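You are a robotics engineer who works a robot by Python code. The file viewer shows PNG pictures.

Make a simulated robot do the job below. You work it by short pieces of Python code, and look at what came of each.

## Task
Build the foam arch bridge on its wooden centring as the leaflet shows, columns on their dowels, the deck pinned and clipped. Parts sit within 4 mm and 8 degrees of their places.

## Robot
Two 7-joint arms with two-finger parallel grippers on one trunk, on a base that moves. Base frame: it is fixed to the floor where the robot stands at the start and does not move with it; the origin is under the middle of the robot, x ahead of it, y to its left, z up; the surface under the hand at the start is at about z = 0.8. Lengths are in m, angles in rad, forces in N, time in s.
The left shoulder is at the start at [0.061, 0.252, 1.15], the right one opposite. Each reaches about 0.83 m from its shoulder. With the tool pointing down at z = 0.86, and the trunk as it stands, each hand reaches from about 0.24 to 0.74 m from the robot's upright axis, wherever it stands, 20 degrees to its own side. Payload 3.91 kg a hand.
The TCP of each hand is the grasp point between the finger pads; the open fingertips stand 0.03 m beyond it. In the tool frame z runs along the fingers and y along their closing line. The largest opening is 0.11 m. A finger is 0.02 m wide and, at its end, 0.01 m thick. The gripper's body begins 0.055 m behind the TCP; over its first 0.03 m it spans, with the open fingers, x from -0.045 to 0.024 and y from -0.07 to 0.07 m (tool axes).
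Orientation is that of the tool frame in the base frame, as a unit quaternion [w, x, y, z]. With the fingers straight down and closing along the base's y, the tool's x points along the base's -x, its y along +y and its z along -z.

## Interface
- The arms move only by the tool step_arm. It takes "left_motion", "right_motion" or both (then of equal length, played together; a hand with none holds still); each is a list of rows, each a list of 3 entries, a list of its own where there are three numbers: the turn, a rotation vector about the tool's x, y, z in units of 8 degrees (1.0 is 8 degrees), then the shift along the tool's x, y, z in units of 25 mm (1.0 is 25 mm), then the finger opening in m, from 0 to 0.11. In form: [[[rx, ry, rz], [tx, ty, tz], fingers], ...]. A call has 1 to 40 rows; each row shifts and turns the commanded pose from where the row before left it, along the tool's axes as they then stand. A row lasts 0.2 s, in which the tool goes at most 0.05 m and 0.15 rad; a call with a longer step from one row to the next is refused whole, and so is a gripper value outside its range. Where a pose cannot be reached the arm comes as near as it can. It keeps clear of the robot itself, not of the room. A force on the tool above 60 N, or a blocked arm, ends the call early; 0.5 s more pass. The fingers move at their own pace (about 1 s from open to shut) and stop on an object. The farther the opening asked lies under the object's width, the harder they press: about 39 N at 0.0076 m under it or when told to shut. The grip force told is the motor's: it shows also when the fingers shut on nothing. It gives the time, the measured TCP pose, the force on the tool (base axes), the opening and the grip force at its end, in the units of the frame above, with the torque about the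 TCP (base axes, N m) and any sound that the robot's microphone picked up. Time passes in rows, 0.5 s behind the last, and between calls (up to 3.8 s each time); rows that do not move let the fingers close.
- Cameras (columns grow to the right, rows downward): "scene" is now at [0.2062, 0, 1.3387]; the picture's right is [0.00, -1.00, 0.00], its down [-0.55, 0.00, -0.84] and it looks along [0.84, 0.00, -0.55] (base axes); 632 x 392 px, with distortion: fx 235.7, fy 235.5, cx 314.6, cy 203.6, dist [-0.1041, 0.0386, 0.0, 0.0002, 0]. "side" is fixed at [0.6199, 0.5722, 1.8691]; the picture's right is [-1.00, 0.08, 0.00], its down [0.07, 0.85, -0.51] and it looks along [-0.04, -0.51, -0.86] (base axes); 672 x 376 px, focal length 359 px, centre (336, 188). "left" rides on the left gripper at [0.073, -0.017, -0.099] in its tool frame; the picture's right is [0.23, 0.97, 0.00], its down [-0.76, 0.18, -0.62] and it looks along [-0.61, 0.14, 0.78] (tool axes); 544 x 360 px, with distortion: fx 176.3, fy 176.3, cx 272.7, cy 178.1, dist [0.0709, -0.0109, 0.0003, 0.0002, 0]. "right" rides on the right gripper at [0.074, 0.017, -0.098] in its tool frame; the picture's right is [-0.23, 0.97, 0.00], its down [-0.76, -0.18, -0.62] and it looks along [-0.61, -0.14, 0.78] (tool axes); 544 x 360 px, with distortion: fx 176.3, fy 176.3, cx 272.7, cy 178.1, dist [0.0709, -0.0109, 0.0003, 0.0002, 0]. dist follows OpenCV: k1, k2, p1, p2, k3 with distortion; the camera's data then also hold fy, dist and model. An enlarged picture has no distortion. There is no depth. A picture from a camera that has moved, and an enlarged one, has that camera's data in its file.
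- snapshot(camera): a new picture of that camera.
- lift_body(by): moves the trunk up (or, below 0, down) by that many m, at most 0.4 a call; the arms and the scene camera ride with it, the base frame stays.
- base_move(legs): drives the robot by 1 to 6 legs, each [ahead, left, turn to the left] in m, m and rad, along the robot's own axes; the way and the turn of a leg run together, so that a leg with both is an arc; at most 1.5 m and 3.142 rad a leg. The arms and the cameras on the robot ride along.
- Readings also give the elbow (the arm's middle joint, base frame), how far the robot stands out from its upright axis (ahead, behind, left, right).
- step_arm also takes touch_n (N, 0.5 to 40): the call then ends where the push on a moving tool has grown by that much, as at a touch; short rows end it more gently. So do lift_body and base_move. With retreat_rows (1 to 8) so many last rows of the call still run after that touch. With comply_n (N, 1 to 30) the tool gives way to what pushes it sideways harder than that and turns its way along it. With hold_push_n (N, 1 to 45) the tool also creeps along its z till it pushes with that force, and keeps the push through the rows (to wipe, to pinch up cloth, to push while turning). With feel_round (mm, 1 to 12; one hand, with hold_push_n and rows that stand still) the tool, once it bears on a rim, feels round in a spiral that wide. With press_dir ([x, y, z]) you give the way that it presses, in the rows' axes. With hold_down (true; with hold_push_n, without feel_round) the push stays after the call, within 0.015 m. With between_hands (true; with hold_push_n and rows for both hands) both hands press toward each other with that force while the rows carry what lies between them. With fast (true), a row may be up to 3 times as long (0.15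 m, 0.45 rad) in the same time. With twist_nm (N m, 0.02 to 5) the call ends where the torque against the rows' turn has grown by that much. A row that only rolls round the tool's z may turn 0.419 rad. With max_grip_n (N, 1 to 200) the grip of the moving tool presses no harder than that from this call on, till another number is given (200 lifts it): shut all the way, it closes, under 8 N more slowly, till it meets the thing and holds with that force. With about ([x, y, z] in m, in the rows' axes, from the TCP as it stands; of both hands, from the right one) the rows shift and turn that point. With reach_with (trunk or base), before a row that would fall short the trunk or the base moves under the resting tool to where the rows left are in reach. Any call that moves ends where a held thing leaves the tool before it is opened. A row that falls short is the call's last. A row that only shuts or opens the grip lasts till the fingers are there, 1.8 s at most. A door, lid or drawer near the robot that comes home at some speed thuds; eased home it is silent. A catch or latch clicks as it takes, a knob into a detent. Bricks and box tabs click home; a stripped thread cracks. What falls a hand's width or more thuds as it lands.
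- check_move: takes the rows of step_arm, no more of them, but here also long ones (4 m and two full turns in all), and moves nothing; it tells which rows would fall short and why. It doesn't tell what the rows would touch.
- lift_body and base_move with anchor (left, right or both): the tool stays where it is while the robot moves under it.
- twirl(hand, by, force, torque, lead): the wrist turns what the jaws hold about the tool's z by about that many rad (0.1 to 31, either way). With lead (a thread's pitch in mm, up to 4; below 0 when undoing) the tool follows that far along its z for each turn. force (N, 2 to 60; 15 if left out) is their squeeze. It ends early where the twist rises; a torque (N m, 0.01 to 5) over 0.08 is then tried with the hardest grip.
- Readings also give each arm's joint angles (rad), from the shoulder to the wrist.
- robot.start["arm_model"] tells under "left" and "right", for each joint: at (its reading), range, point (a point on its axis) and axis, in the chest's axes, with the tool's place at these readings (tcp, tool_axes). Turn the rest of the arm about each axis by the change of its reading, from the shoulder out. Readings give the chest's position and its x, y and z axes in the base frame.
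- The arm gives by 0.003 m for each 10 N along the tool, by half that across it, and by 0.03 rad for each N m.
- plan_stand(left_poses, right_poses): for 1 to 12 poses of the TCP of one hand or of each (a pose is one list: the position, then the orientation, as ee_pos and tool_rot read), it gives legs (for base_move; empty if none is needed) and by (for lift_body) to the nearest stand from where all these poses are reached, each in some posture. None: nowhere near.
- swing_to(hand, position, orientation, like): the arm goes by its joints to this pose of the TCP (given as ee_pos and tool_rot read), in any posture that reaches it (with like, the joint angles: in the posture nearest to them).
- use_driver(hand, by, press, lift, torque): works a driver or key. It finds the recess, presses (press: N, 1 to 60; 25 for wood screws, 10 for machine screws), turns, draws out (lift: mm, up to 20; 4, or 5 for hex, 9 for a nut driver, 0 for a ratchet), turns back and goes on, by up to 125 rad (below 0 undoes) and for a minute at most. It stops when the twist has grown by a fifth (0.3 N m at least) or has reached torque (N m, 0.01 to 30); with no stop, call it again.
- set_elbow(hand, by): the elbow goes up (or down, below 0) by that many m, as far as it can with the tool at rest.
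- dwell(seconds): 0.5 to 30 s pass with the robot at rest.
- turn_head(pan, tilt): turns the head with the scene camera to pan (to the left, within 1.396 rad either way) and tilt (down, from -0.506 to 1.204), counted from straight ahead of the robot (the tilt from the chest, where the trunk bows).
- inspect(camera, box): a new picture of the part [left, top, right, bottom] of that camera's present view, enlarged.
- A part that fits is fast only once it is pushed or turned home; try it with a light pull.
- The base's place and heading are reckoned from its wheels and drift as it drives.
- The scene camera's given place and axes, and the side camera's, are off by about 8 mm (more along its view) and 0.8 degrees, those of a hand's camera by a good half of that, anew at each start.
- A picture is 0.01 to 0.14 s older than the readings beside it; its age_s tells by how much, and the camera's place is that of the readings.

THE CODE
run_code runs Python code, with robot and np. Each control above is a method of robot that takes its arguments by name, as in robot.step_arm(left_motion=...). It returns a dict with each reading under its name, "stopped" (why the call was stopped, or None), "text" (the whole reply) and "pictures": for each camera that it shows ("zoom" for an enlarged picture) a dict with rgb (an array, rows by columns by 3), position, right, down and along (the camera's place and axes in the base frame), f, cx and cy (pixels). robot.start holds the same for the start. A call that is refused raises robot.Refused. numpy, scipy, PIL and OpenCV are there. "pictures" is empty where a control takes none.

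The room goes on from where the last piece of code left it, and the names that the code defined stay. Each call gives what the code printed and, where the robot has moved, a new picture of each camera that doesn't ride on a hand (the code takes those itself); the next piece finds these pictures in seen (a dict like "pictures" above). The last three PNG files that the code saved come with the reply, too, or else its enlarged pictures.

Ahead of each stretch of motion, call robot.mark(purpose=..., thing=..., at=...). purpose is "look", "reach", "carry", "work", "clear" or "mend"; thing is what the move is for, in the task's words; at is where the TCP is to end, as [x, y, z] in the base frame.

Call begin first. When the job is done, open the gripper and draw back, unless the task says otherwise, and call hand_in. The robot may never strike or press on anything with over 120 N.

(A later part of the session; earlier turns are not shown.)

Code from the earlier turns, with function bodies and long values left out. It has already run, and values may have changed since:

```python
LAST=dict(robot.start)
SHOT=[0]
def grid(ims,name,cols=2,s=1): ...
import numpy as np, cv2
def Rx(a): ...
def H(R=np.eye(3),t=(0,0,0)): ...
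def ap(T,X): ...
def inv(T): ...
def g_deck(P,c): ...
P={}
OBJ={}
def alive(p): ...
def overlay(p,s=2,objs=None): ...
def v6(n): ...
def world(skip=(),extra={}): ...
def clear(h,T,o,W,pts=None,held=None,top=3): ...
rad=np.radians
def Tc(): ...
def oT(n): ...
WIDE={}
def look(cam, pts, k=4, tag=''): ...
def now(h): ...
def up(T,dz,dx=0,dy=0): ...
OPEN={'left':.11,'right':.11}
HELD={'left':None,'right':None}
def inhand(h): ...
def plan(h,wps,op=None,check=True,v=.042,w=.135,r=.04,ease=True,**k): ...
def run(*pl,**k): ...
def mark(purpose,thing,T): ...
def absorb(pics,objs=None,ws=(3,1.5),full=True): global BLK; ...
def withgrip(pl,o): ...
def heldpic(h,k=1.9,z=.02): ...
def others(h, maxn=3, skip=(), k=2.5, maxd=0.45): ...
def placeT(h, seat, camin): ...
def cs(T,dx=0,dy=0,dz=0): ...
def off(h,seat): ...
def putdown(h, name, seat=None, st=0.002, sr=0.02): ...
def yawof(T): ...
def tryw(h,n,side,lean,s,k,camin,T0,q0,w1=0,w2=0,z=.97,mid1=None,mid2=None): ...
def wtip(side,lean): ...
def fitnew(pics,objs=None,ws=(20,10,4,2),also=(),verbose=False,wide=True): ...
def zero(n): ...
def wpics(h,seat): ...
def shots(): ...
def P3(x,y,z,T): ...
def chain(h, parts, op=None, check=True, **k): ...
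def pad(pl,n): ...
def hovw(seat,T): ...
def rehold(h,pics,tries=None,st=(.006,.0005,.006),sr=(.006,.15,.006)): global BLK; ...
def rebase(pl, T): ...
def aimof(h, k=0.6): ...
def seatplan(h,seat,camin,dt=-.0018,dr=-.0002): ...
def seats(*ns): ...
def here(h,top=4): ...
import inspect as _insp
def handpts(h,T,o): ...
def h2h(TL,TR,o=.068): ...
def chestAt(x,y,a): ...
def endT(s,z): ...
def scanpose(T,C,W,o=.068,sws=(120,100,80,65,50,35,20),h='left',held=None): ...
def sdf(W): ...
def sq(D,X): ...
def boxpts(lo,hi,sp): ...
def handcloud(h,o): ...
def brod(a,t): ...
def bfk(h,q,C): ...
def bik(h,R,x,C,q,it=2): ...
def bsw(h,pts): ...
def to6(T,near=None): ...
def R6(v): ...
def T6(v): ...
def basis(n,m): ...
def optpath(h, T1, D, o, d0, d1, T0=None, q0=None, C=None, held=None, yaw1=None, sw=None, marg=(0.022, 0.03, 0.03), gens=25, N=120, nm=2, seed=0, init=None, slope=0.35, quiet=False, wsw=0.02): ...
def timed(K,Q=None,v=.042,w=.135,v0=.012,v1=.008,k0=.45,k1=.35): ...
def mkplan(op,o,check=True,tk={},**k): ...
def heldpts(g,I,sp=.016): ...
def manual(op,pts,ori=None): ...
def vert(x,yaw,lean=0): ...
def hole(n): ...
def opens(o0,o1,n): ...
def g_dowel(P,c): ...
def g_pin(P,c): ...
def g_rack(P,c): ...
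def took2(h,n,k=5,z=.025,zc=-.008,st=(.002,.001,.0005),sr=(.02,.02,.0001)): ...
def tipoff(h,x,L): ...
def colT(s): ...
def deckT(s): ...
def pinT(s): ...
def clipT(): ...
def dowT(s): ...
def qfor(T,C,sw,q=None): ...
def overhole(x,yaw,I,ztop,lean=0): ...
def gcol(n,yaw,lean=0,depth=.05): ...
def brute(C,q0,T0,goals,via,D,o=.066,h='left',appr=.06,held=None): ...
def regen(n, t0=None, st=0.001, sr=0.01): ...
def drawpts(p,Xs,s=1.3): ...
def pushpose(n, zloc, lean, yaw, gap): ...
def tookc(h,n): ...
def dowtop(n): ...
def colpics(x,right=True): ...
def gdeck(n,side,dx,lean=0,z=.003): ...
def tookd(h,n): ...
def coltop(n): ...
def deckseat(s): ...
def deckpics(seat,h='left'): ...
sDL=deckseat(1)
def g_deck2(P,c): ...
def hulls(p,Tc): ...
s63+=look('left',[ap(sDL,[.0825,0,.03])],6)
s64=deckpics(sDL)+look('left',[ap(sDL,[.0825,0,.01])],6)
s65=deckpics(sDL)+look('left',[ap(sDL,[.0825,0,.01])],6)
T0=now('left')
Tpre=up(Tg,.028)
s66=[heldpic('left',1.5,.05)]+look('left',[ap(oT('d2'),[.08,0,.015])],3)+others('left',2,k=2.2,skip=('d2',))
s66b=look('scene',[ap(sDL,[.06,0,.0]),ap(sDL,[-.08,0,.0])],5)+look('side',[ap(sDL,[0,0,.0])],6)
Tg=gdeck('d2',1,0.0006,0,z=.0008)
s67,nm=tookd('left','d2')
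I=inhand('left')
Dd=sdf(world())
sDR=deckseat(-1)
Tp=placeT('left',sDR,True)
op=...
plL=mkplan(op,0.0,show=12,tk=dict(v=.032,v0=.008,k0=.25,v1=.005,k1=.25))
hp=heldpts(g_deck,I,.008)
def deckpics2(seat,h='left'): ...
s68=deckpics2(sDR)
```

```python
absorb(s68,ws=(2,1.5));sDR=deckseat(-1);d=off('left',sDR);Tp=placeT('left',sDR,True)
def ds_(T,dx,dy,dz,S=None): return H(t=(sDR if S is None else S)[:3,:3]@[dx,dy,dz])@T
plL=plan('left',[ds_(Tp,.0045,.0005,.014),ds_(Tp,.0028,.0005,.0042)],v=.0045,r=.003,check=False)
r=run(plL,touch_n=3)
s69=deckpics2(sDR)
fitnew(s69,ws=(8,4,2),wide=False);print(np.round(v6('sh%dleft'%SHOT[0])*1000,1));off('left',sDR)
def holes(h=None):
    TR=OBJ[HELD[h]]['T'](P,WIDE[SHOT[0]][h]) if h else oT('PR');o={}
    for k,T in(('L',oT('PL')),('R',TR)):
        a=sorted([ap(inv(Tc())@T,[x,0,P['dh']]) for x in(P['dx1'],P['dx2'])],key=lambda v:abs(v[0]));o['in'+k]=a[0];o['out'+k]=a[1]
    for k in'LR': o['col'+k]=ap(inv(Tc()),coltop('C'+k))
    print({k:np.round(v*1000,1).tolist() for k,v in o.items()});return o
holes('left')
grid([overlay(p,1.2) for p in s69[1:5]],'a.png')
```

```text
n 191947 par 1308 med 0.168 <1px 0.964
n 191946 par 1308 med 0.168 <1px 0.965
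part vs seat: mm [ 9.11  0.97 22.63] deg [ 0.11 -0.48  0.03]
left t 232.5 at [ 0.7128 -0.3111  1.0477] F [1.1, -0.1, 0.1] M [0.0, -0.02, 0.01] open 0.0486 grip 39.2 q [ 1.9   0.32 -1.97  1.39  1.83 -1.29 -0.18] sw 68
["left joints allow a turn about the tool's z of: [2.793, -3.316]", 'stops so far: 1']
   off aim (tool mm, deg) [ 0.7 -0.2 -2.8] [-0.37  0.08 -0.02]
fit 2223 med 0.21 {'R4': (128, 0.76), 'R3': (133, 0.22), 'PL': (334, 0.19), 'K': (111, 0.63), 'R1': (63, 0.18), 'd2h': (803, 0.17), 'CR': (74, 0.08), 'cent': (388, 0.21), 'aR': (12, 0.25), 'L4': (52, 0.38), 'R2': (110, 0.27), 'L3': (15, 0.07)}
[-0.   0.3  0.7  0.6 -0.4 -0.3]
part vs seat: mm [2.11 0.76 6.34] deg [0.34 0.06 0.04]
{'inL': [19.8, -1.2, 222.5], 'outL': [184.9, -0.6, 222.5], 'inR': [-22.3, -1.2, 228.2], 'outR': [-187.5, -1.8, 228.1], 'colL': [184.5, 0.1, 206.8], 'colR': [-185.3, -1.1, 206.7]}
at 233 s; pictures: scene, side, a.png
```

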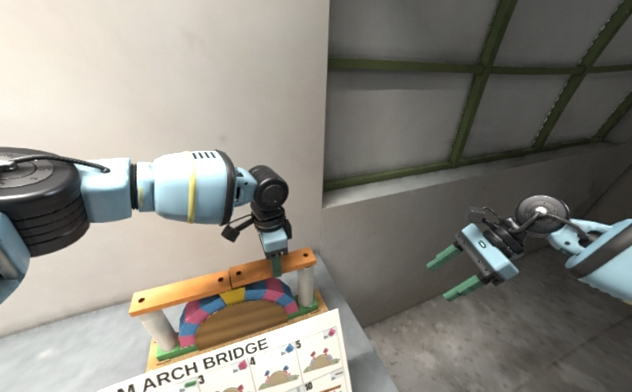

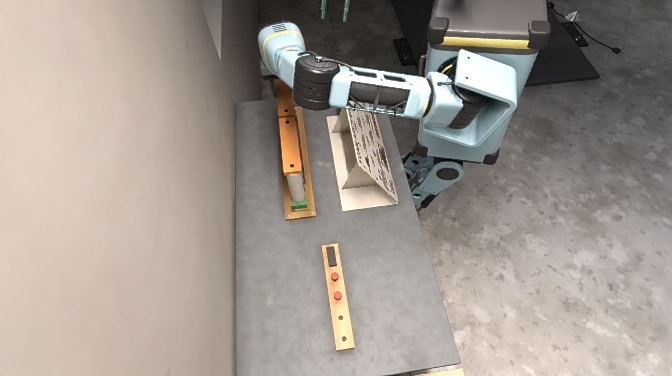

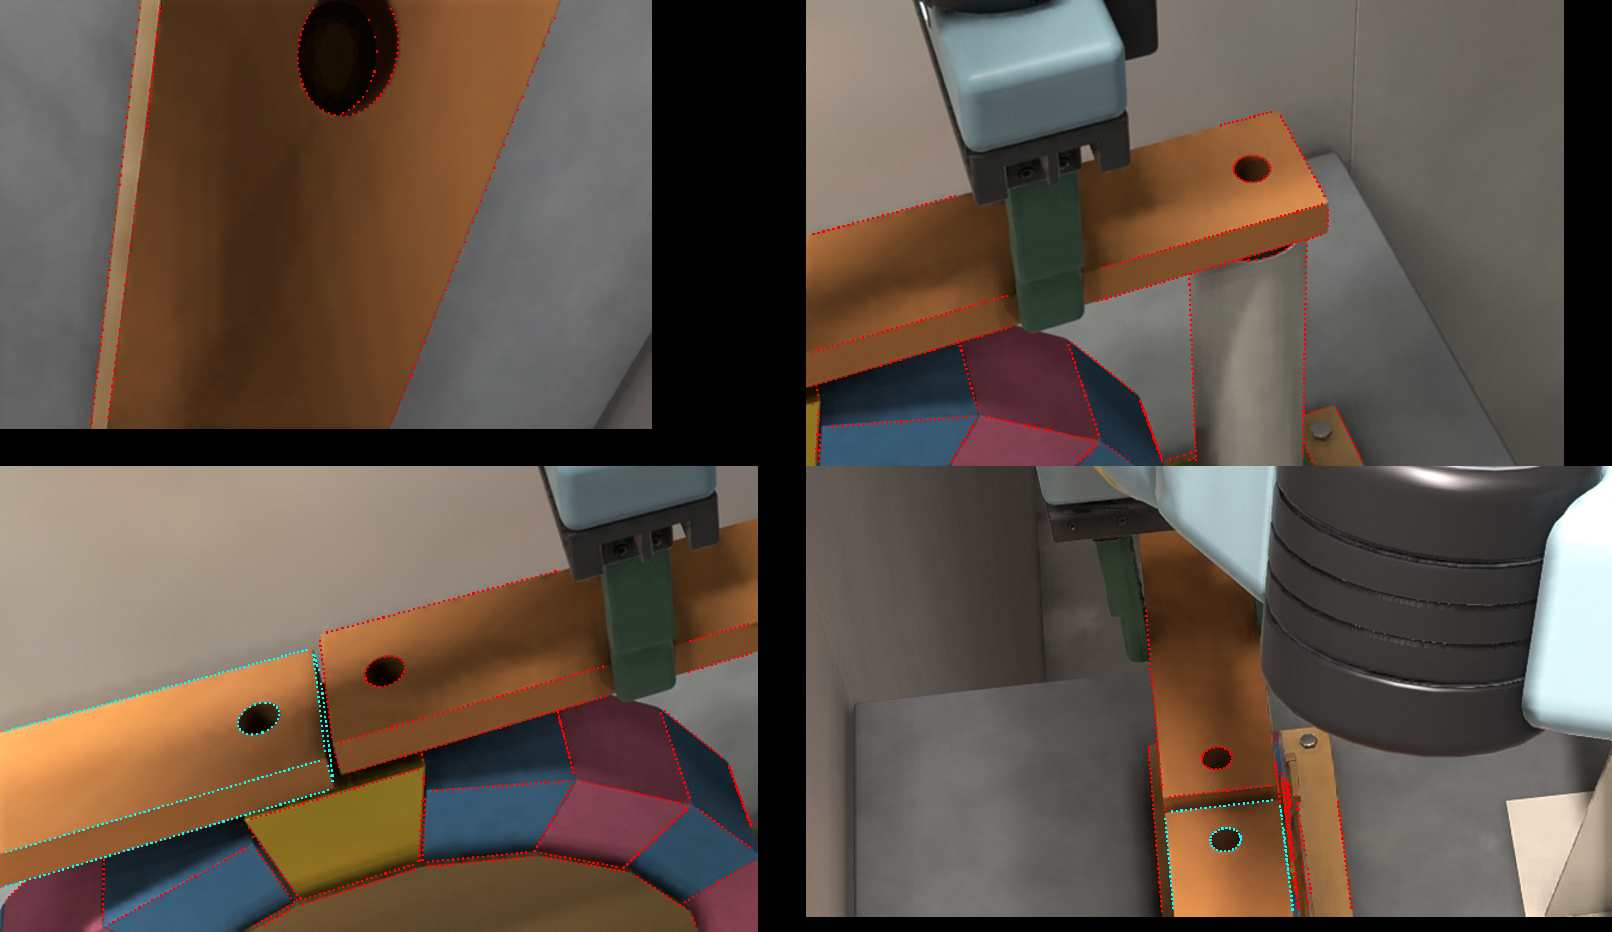

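```python
T0=now('left');A=ds_(T0,-.0017,-.0004,-.0032)@H(Rx(rad(0)));B=ds_(T0,-.0017,-.0004,-.0075)
plL=plan('left',[A,B],v=.0012,r=.0005,ease=False,check=False);print(len(plL['rows']))
r=run(plL,touch_n=4)
s70=deckpics2(sDR)
fitnew(s70,ws=(6,3,2),wide=False);print(np.round(v6('sh%dleft'%SHOT[0])*1000,1));off('left',sDR);holes('left')
grid([overlay(p,1.2) for p in s70[1:5]],'a.png')
```

```text
7
left t 234.5 at [ 0.7112 -0.3091  1.0417] F [-0.4, -0.5, -0.3] M [0.01, 0.02, 0.0] open 0.0486 grip 38.3 q [ 1.89  0.32 -1.97  1.4   1.82 -1.28 -0.18] sw 68
STOPPED: stopped in row 7 (left hand): the force on the tool changed by as much as was asked; the commanded pose now lies on the row's line, as far along as the tool got
["left joints allow a turn about the tool's z of: [2.793, -3.316]", 'stops so far: 1', "stopped in row 7 (left hand): the force on the tool changed by as much as was asked; the commanded pose now lies on the row's line, as far along as the tool got"]
   off aim (tool mm, deg) [ 0.4 -1.3 -2.3] [-0.04  0.01  0.03]
fit 2116 med 0.19 {'R4': (120, 0.81), 'R3': (122, 0.18), 'PL': (334, 0.2), 'K': (102, 0.54), 'R1': (61, 0.15), 'd2h': (780, 0.16), 'CR': (63, 0.09), 'cent': (360, 0.18), 'aR': (6, 0.22), 'L4': (52, 0.29), 'R2': (101, 0.28), 'L3': (15, 0.12)}
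[-0.2  0.2 -0.3  0.9  0.2 -0.1]
part vs seat: mm [ 0.26 -0.73  1.39] deg [0.33 0.08 0.02]
{'inL': [19.8, -1.2, 222.5], 'outL': [184.9, -0.6, 222.5], 'inR': [-20.5, 0.3, 223.3], 'outR': [-185.6, -0.3, 223.1], 'colL': [184.5, 0.1, 206.8], 'colR': [-185.3, -1.1, 206.7]}
at 234 s; pictures: scene, side, a.png
```

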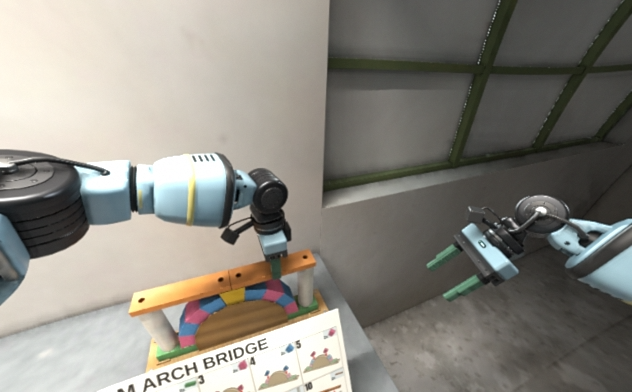

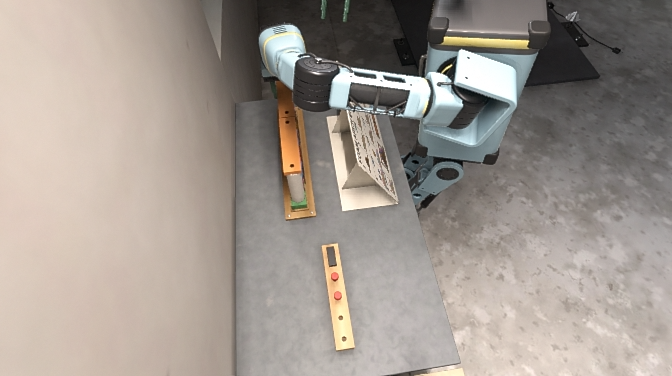

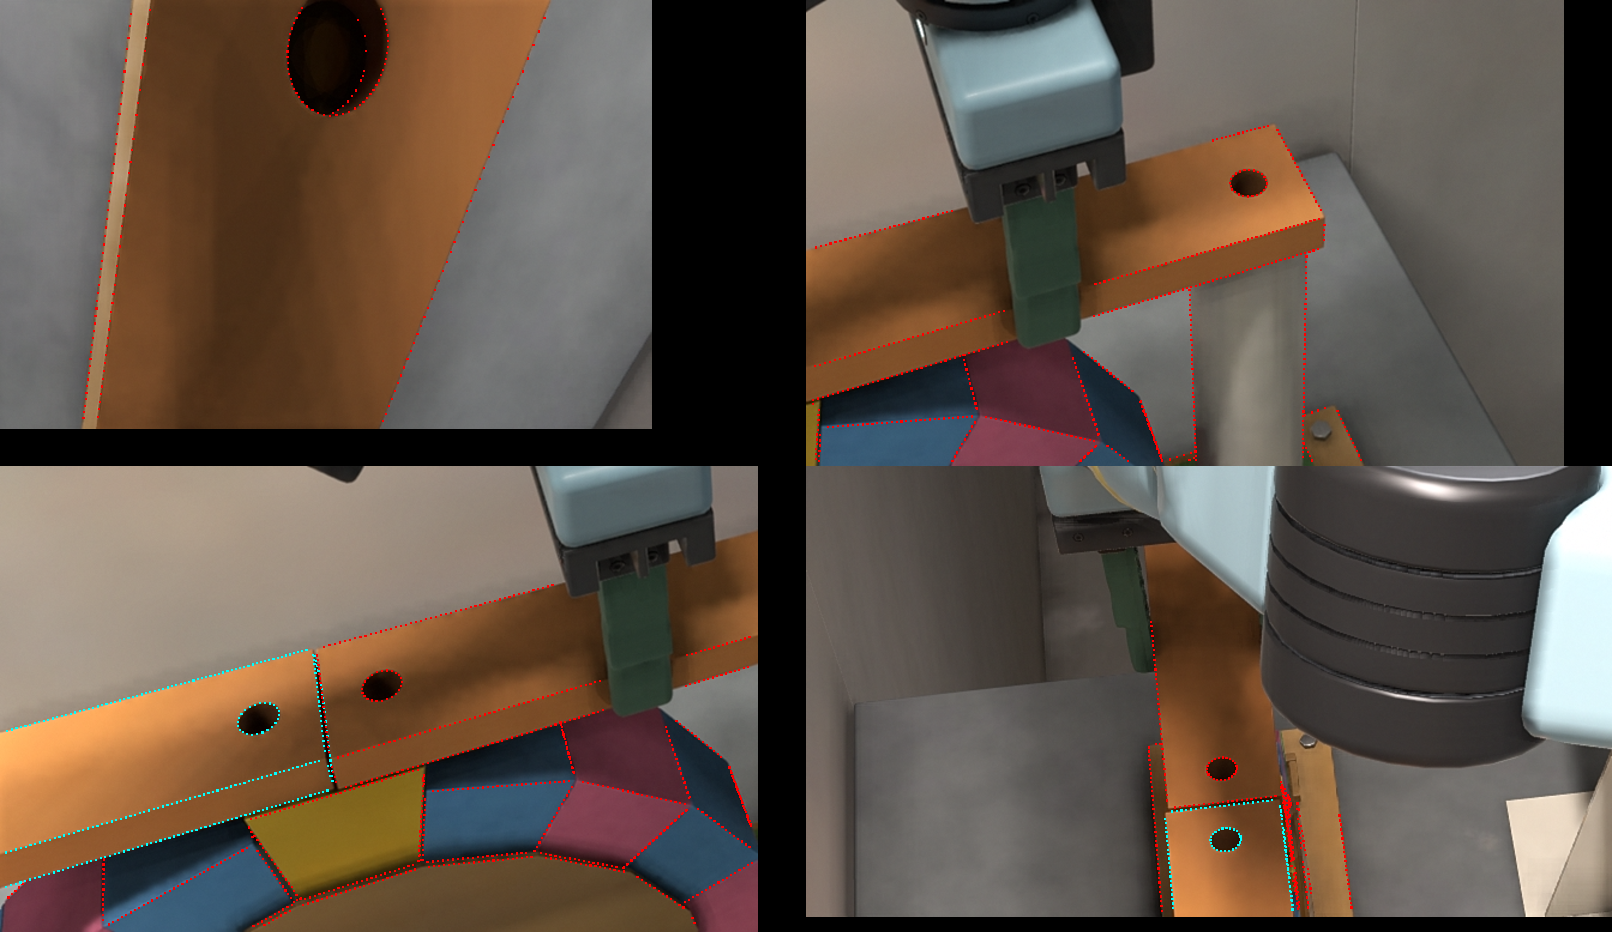

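```python
T0=now('left');plL=plan('left',[ds_(T0,0,.0007,-.0004)],v=.0005,ease=False,check=False)
r=run(plL,touch_n=4)
s71=deckpics2(sDR);fitnew(s71,ws=(4,2),wide=False);off('left',sDR);holes('left')
absorb(s69+s70+s71,ws=(1.5,));holes('left')
TDR=OBJ[nm]['T'](P,WIDE[SHOT[0]]['left']);EXD={'PR':(g_deck,TDR)};D=sdf(world((),EXD));T0=now('left')
for n in('n1','n2'):
    Tg=vert(oT(n)[:3,3]-[0,0,.0145],93);Tpre=up(Tg,.03)
    op=optpath('left',Tpre,D,.05,[0,0,.028],[0,0,.02],gens=25,marg=(.038,.035,.04),slope=.35,nm=2);print(np.round(op['K'][2:-2],3))
    print(clear('left',Tg,.04,world(),top=5))
```

```text
left t 235.7 at [ 0.7116 -0.3099  1.0417] F [-0.8, 0.6, 1.5] M [0.0, 0.03, -0.01] open 0.0486 grip 38.8 q [ 1.89  0.32 -1.97  1.4   1.82 -1.28 -0.18] sw 68
["left joints allow a turn about the tool's z of: [2.793, -3.316]", 'stops so far: 1']
   off aim (tool mm, deg) [-0.5 -0.6 -0. ] [ 0.02 -0.07 -0.01]
fit 2109 med 0.20 {'R4': (120, 0.76), 'R3': (123, 0.21), 'PL': (333, 0.17), 'K': (102, 0.43), 'R1': (59, 0.14), 'd2h': (779, 0.17), 'CR': (60, 0.1), 'cent': (360, 0.2), 'aR': (6, 0.18), 'L4': (52, 0.29), 'R2': (100, 0.25), 'L3': (15, 0.32)}
part vs seat: mm [ 0.37 -0.68  0.68] deg [0.31 0.05 0.03]
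{'inL': [19.8, -1.2, 222.5], 'outL': [184.9, -0.6, 222.5], 'inR': [-20.6, 0.2, 222.6], 'outR': [-185.7, -0.4, 222.4], 'colL': [184.5, 0.1, 206.8], 'colR': [-185.3, -1.1, 206.7]}
n 198381 par 1344 med 0.168 <1px 0.965
{'inL': [19.7, -1.1, 222.5], 'outL': [184.8, -0.6, 222.5], 'inR': [-20.6, 0.2, 222.6], 'outR': [-185.7, -0.4, 222.4], 'colL': [184.5, 0.0, 206.8], 'colR': [-185.3, -1.1, 206.6]}
cost 20.8 {'pen': 0.0, 'rows': 17.12, 'len': 0.68, 'turn': 0.01, 'sw': 82.35, 'mg': 0.21, 'arm': 107.67, 'armend': 137.85, 'body': 69.32} q [ 2.12  1.92 -2.36  1.84  1.32 -1.25 -1.17]
[[ 0.712 -0.309  1.078  1.628 -0.002 -0.006]
 [ 0.675 -0.109  1.112  1.627 -0.002 -0.005]
 [ 0.639  0.097  1.076  1.626 -0.    -0.005]
 [ 0.601  0.257  0.933  1.623  0.     0.   ]]
[(9, 'tip-1', 'n1'), (19, 'tip-1', 'rack'), (30, 'tip1', 'clip'), (38, 'tip-1', 'n2'), (45, 'tip-1', 'table')]
cost 22.0 {'pen': 0.0, 'rows': 18.27, 'len': 0.73, 'turn': 0.01, 'sw': 84.78, 'mg': 0.24, 'arm': 107.67, 'armend': 137.84, 'body': 69.32} q [ 2.15  1.98 -2.32  1.7   1.34 -1.28 -1.36]
[[ 0.712 -0.309  1.078  1.628 -0.002 -0.006]
 [ 0.676 -0.091  1.121  1.628  0.002 -0.007]
 [ 0.635  0.127  1.056  1.626 -0.003 -0.004]
 [ 0.598  0.312  0.933  1.623  0.     0.   ]]
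[(9, 'tip-1', 'n2'), (19, 'tip-1', 'rack'), (38, 'tip1', 'n1'), (45, 'tip-1', 'table'), (71, 'body', 'n2')]
at 236 s; pictures: scene, side, 1149_zoom.png, 1151_zoom.png, 1152_zoom.png
```

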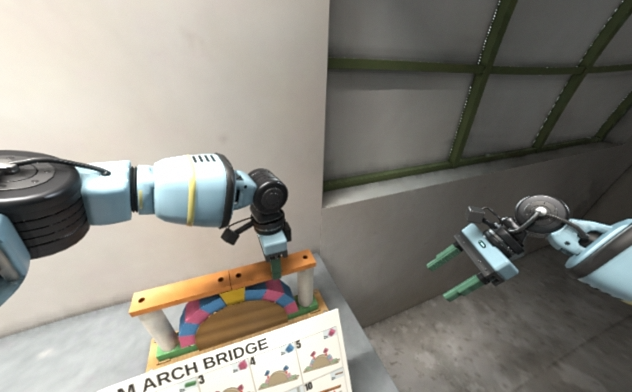

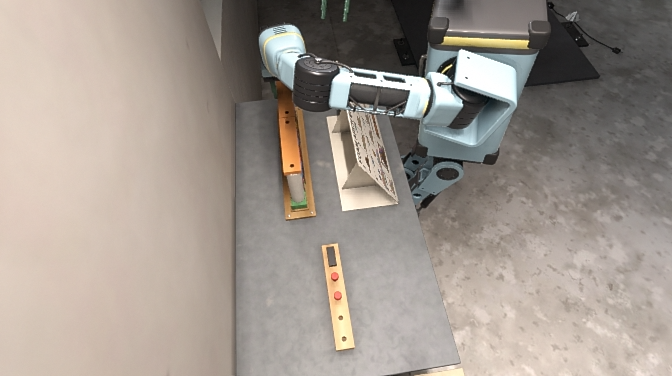

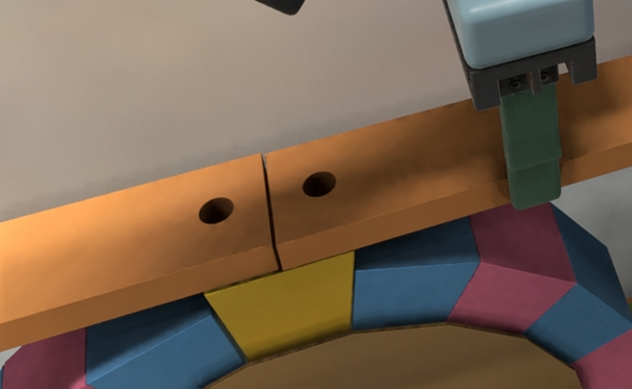

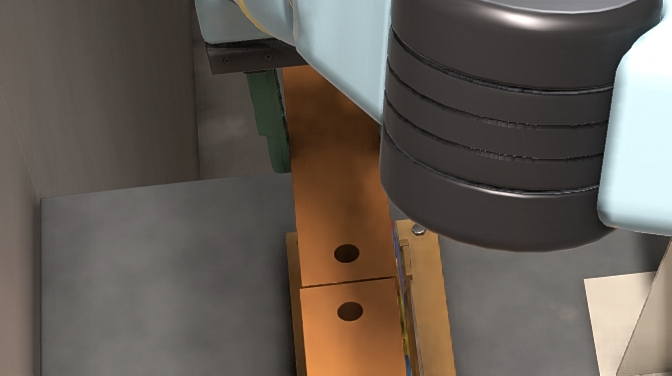

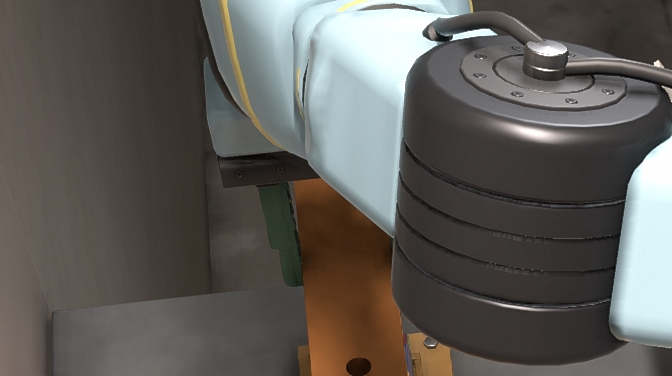

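```python
import subprocess,os,glob
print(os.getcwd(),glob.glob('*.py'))
import re
txt=''.join(open(f).read() for f in sorted(glob.glob('lib*.py')))
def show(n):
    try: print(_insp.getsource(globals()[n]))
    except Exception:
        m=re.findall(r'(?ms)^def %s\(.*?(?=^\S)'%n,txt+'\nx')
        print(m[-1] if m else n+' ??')
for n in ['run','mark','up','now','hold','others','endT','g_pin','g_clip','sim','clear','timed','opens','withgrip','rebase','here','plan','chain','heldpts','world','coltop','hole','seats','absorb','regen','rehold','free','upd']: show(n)
print({k:round(P[k],4) for k in P if '.' not in k})
print(list(OBJ))
```

```text
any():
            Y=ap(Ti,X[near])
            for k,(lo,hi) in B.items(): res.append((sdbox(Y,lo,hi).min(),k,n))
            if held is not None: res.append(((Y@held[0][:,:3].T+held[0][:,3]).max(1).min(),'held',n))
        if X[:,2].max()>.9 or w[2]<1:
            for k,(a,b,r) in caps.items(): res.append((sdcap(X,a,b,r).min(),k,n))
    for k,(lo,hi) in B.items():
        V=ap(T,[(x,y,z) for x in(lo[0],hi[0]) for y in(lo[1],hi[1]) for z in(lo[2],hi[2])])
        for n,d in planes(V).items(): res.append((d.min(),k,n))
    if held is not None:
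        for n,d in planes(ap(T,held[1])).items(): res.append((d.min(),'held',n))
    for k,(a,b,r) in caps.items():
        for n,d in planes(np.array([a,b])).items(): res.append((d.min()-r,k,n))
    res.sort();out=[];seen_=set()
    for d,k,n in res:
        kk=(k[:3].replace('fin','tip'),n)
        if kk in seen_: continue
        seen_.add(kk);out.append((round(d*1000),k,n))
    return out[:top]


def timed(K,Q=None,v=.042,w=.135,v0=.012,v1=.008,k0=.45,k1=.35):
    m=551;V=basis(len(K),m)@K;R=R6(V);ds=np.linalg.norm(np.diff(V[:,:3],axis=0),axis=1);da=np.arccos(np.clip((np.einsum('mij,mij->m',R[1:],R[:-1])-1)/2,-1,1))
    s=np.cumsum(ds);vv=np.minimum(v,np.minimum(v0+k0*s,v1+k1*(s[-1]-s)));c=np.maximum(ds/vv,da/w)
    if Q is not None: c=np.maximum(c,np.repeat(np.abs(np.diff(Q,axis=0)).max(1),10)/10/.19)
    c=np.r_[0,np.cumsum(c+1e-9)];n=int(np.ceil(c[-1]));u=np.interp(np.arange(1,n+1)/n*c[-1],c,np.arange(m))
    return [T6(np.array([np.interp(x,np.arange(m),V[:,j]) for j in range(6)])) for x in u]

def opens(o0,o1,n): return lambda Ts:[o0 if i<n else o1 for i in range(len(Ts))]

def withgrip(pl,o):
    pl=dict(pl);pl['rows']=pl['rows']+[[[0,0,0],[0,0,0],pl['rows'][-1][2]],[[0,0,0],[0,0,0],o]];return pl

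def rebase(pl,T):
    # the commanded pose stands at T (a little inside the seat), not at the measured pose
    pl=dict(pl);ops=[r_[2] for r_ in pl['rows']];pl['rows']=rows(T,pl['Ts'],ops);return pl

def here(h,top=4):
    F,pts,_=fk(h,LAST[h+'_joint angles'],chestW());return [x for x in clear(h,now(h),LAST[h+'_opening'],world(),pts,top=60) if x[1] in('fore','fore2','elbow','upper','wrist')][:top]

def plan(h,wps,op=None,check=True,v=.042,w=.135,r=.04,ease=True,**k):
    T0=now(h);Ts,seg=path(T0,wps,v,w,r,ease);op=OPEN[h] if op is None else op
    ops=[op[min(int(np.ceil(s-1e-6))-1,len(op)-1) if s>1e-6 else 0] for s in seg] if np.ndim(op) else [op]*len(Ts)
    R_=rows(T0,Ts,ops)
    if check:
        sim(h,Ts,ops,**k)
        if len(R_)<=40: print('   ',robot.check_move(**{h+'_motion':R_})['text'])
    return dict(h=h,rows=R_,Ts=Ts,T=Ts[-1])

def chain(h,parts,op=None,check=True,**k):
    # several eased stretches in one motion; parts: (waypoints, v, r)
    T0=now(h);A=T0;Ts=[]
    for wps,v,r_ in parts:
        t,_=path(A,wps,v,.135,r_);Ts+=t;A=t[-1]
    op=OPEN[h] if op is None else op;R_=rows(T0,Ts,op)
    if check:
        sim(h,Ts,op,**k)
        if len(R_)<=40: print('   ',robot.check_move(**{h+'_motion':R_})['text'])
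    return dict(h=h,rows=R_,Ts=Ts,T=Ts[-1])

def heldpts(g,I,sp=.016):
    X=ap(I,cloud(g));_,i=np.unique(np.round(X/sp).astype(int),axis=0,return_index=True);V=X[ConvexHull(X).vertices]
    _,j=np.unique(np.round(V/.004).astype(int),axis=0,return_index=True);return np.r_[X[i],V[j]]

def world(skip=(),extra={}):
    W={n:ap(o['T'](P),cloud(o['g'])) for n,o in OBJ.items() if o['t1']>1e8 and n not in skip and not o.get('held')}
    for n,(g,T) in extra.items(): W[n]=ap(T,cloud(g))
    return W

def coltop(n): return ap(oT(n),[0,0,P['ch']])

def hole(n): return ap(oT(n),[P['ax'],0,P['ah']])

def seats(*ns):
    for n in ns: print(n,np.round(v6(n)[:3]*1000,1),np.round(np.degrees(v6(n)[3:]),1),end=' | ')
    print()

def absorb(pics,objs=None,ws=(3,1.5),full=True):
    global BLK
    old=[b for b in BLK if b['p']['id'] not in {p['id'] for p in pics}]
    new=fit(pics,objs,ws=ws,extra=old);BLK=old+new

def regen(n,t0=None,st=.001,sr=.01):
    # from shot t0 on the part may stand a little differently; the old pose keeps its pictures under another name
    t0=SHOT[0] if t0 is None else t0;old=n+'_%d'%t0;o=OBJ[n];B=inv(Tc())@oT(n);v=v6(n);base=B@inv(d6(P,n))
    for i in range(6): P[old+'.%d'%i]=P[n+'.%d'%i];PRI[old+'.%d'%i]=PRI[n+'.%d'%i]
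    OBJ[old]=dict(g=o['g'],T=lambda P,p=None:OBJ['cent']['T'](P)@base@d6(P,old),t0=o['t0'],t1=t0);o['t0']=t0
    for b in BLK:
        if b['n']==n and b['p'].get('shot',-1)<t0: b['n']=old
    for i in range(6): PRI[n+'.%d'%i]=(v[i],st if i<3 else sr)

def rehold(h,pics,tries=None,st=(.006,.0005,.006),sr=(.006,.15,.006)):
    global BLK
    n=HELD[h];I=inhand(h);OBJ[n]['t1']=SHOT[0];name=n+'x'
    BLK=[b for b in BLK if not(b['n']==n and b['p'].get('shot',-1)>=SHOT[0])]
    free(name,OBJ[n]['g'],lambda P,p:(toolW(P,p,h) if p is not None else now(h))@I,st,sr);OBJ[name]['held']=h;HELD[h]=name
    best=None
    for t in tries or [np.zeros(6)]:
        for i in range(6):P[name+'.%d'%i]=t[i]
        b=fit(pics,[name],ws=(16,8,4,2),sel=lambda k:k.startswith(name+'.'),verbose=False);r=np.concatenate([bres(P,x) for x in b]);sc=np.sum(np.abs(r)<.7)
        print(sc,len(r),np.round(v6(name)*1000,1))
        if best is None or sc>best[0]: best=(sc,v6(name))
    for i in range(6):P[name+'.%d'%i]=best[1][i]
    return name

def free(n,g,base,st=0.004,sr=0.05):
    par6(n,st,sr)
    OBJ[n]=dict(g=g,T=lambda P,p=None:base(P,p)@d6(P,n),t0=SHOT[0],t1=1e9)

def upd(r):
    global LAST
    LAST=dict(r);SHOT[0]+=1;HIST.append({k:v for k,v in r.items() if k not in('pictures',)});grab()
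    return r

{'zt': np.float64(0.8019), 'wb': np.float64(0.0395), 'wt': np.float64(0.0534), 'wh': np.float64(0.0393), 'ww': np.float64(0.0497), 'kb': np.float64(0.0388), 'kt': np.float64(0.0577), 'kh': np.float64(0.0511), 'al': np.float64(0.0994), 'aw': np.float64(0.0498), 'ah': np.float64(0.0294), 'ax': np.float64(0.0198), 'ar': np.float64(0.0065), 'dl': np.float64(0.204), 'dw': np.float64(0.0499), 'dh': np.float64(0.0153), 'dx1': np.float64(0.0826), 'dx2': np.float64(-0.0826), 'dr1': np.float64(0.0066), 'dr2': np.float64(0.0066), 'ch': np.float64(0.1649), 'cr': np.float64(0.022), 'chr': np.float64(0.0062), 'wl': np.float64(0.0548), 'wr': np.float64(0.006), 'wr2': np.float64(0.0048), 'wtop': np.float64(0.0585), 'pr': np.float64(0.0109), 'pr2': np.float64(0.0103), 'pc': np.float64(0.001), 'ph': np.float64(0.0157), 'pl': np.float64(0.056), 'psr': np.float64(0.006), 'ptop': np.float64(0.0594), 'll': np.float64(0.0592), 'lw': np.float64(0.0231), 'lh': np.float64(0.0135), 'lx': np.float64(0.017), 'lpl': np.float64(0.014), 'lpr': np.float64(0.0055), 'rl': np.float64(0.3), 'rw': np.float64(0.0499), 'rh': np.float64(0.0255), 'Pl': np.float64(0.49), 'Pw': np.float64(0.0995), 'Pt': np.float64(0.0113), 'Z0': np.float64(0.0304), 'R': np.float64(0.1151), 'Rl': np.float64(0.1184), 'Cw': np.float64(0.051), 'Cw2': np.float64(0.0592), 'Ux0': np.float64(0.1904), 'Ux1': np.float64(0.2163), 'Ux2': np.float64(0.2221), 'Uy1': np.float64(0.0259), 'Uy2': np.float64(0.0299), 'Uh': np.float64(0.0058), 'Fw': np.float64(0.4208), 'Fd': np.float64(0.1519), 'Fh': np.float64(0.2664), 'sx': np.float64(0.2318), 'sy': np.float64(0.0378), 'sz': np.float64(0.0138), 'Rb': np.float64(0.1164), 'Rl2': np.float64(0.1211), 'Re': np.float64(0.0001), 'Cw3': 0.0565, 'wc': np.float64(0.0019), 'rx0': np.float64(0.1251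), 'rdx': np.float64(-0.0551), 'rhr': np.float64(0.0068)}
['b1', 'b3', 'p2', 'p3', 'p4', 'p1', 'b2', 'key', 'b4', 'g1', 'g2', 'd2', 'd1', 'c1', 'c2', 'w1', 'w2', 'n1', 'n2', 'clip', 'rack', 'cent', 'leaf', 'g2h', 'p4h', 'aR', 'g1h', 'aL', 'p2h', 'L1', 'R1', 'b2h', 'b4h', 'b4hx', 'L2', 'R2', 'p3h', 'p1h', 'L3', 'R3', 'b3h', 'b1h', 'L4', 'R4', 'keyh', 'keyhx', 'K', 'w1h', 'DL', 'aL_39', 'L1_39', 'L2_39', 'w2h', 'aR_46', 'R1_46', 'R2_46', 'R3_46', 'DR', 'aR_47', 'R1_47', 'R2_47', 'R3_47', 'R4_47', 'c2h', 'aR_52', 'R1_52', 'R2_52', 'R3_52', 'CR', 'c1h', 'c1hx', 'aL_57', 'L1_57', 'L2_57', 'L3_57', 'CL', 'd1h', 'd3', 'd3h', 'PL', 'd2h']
at 236 s; pictures: none, as the robot has not moved
```

```python
from PIL import Image
print(glob.glob('*.png'))
r=robot.snapshot(camera='side');im=r['pictures']['side']['rgb'];Image.fromarray(im).resize((1344,752),Image.LANCZOS).save('a.png')
r=robot.snapshot(camera='scene');im=r['pictures']['scene']['rgb'];Image.fromarray(im).resize((1264,784),Image.LANCZOS).save('b.png')
```

```text
['a.png', 'c.png', 'b.png']
at 236 s; pictures: a.png, b.png
```

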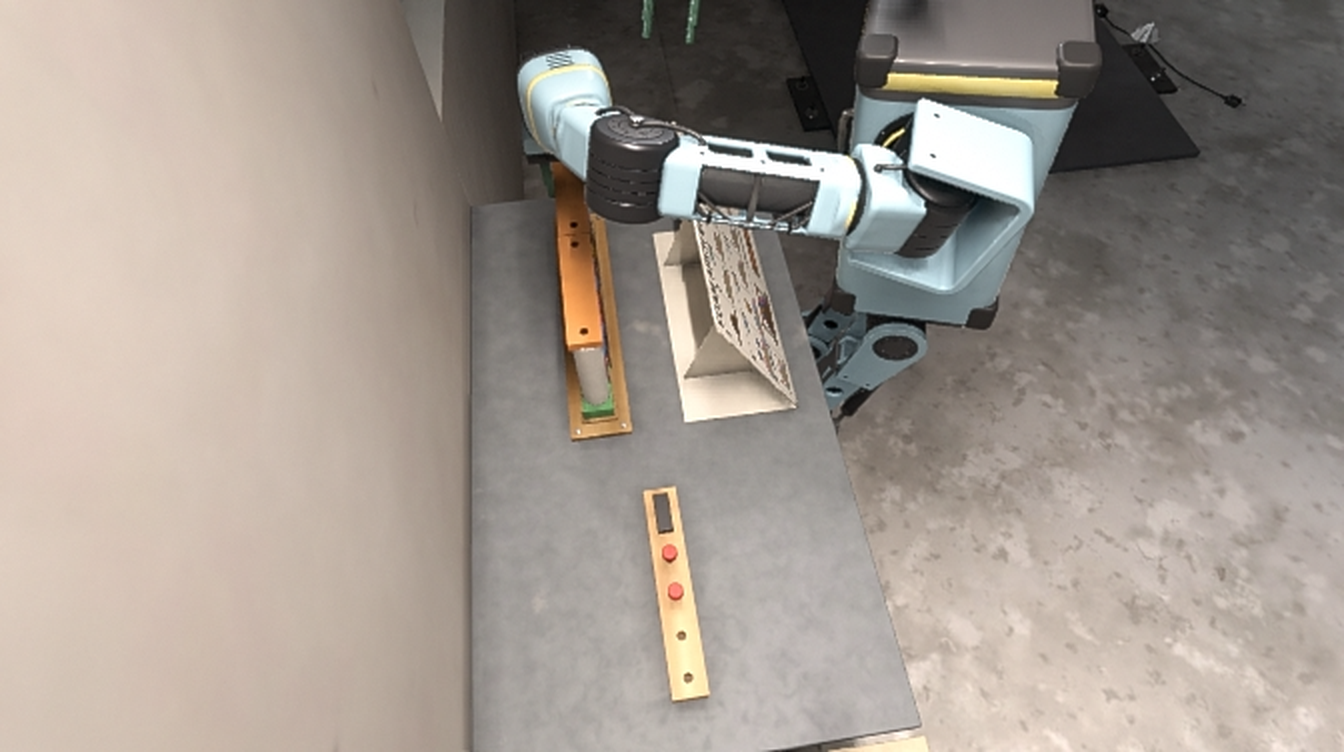

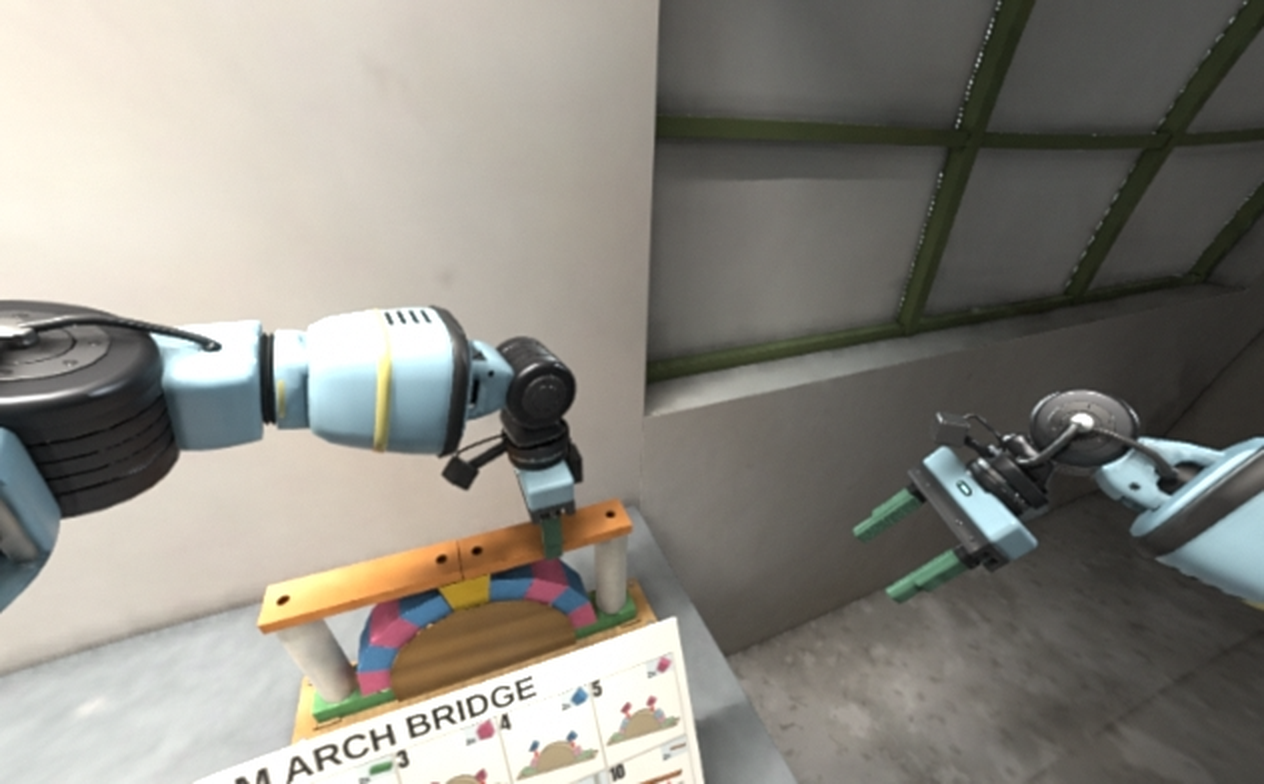

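```python
putdown('left','PR',sDR,st=.001,sr=.006)
hh=holes()
D=sdf(world())
Tg=vert(oT('n1')[:3,3]-[0,0,.0145],93);Tpre=up(Tg,.03)
op=optpath('left',Tpre,D,.066,[0,0,.028],[0,0,.02],marg=(.038,.035,.04),slope=.35)
pl=mkplan(op,opens(.068,.042,4),held=None)
print(len(pl['rows']),np.round([T[:3,3] for T in pl['Ts']],3))
print(LAST['left_opening'],LAST.get('left_force'),[k for k in LAST])
```

```text
{'inL': [19.7, -1.1, 222.5], 'outL': [184.8, -0.6, 222.5], 'inR': [-20.2, -0.6, 221.8], 'outR': [-185.3, -1.1, 221.8], 'colL': [184.5, 0.0, 206.8], 'colR': [-185.3, -1.1, 206.6]}
cost 20.8 {'pen': 0.0, 'rows': 17.13, 'len': 0.69, 'turn': 0.01, 'sw': 82.24, 'mg': 0.21, 'arm': 110.22, 'armend': 137.85, 'body': 72.18} q [ 2.12  1.92 -2.36  1.84  1.32 -1.25 -1.17]
left 20 rows; ik err 0.0000, limit margin 0.21 (J3 row 19), max dq 0.13, swivel [68, 70, 75, 84, 91, 88, 83] 82 q [ 2.12  1.92 -2.36  1.84  1.32 -1.25 -1.17]
    tip/PR 8@0, tip/n1 19@19, tip/PL 37@9, tip/n2 42@19, tip/R3 44@0, tip/R4 45@0
    every row is in reach
20 [[ 0.712 -0.309  1.056]
 [ 0.71  -0.301  1.075]
 [ 0.704 -0.266  1.085]
 [ 0.697 -0.225  1.094]
 [ 0.69  -0.185  1.101]
 [ 0.682 -0.144  1.105]
 [ 0.675 -0.102  1.105]
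 [ 0.667 -0.061  1.103]
 [ 0.66  -0.02   1.097]
 [ 0.653  0.02   1.088]
 [ 0.645  0.059  1.076]
 [ 0.637  0.097  1.059]
 [ 0.63   0.132  1.038]
 [ 0.623  0.165  1.013]
 [ 0.615  0.197  0.986]
 [ 0.609  0.224  0.962]
 [ 0.605  0.243  0.943]
 [ 0.602  0.256  0.929]
 [ 0.601  0.257  0.916]
 [ 0.601  0.257  0.907]]
0.0486 None ['stopped', 'text', 't', 'left_ee_pos', 'left_tool_rot', 'left_ft_force', 'left_moment', 'left_opening', 'left_grip_force', 'left_joint angles', 'left_elbow', 'right_ee_pos', 'right_tool_rot', 'right_ft_force', 'right_moment', 'right_opening', 'right_grip_force', 'right_joint angles', 'right_elbow', "left joints allow a turn about the tool's z of", 'trunk travel left (down, up)', 'robot x, y, heading', 'stands out', 'chest position', 'chest axes', 'head pan, tilt', 'stops so far', 'pictures']
at 236 s; pictures: scene, side
```

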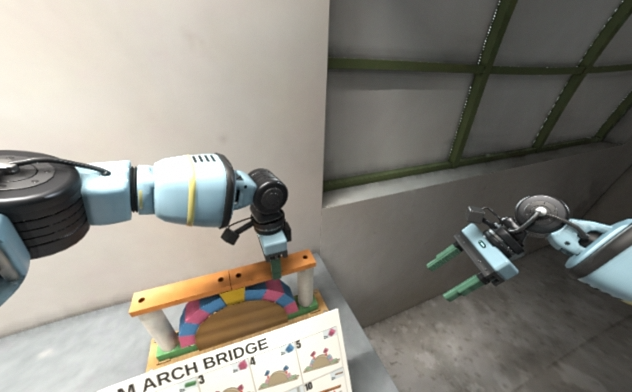

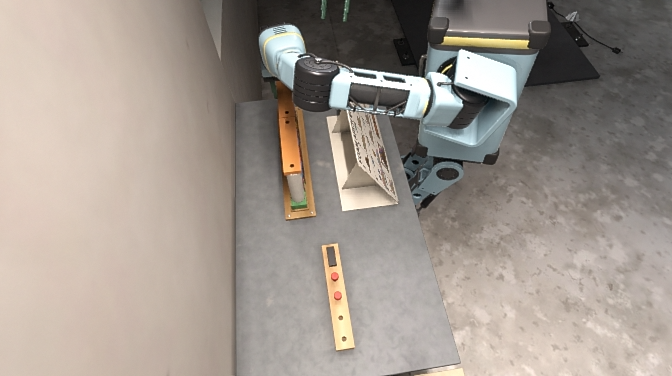

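```python
mark('clear','right deck plank',now('left'))
r=run(dict(h='left',rows=[[[0,0,0],[0,0,0],.068]]))
s=look('left',[ap(oT('PR'),[P['dx1'],0,P['dh']]),ap(oT('PR'),[P['dx2'],0,P['dh']]),ap(oT('PR'),[0,0,P['dh']])],[3,3,1.8])+look('scene',['PR','PL'],[5,4])+look('side',['PL'],5)
b=fitnew(s,None,ws=(6,3,1.5),also=('PR',))
seats('PR','PL','CR','CL','K');hh=holes()
grid([overlay(p,1.1) for p in s],'a.png')
```

```text
left t 236.3 at [ 0.7112 -0.3094  1.0396] F [0.3, 0.5, -0.5] M [-0.01, 0.02, 0.03] open 0.0677 grip 0.1 q [ 1.88  0.32 -1.97  1.4   1.82 -1.28 -0.18] sw 68
["left joints allow a turn about the tool's z of: [2.793, -3.316]", 'stops so far: 1']
fit 2876 med 0.16 {'leaf': (32, 1.41), 'CL': (67, 0.1), 'R4': (76, 0.42), 'R3': (50, 0.14), 'aL': (3, 0.03), 'K': (111, 0.36), 'L3': (83, 0.2), 'R1': (37, 0.06), 'CR': (73, 0.08), 'L1': (12, 0.27), 'cent': (628, 0.22), 'aR': (17, 0.23), 'PR': (743, 0.11), 'L2': (94, 0.34), 'L4': (82, 0.39), 'R2': (46, 0.11), 'PL': (722, 0.13)}
PR [ 0.3 -0.7  0.6] [-0.1  0.1  0.1] | PL [ 0.3 -0.9  0.6] [-0.2  0.  -0. ] | CR [-0.5 -1.2  0.5] [-0.  0. -0.] | CL [-0.5  0.1  0.7] [ 0.  0. -0.] | K [-0.2  0.1  0.1] [-0.4  0.  -0.1] | 
{'inL': [19.7, -1.1, 222.5], 'outL': [184.8, -0.6, 222.5], 'inR': [-20.6, 0.2, 222.6], 'outR': [-185.7, -0.5, 222.4], 'colL': [184.5, 0.0, 206.8], 'colR': [-185.3, -1.1, 206.6]}
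at 236 s; pictures: scene, side, a.png
```

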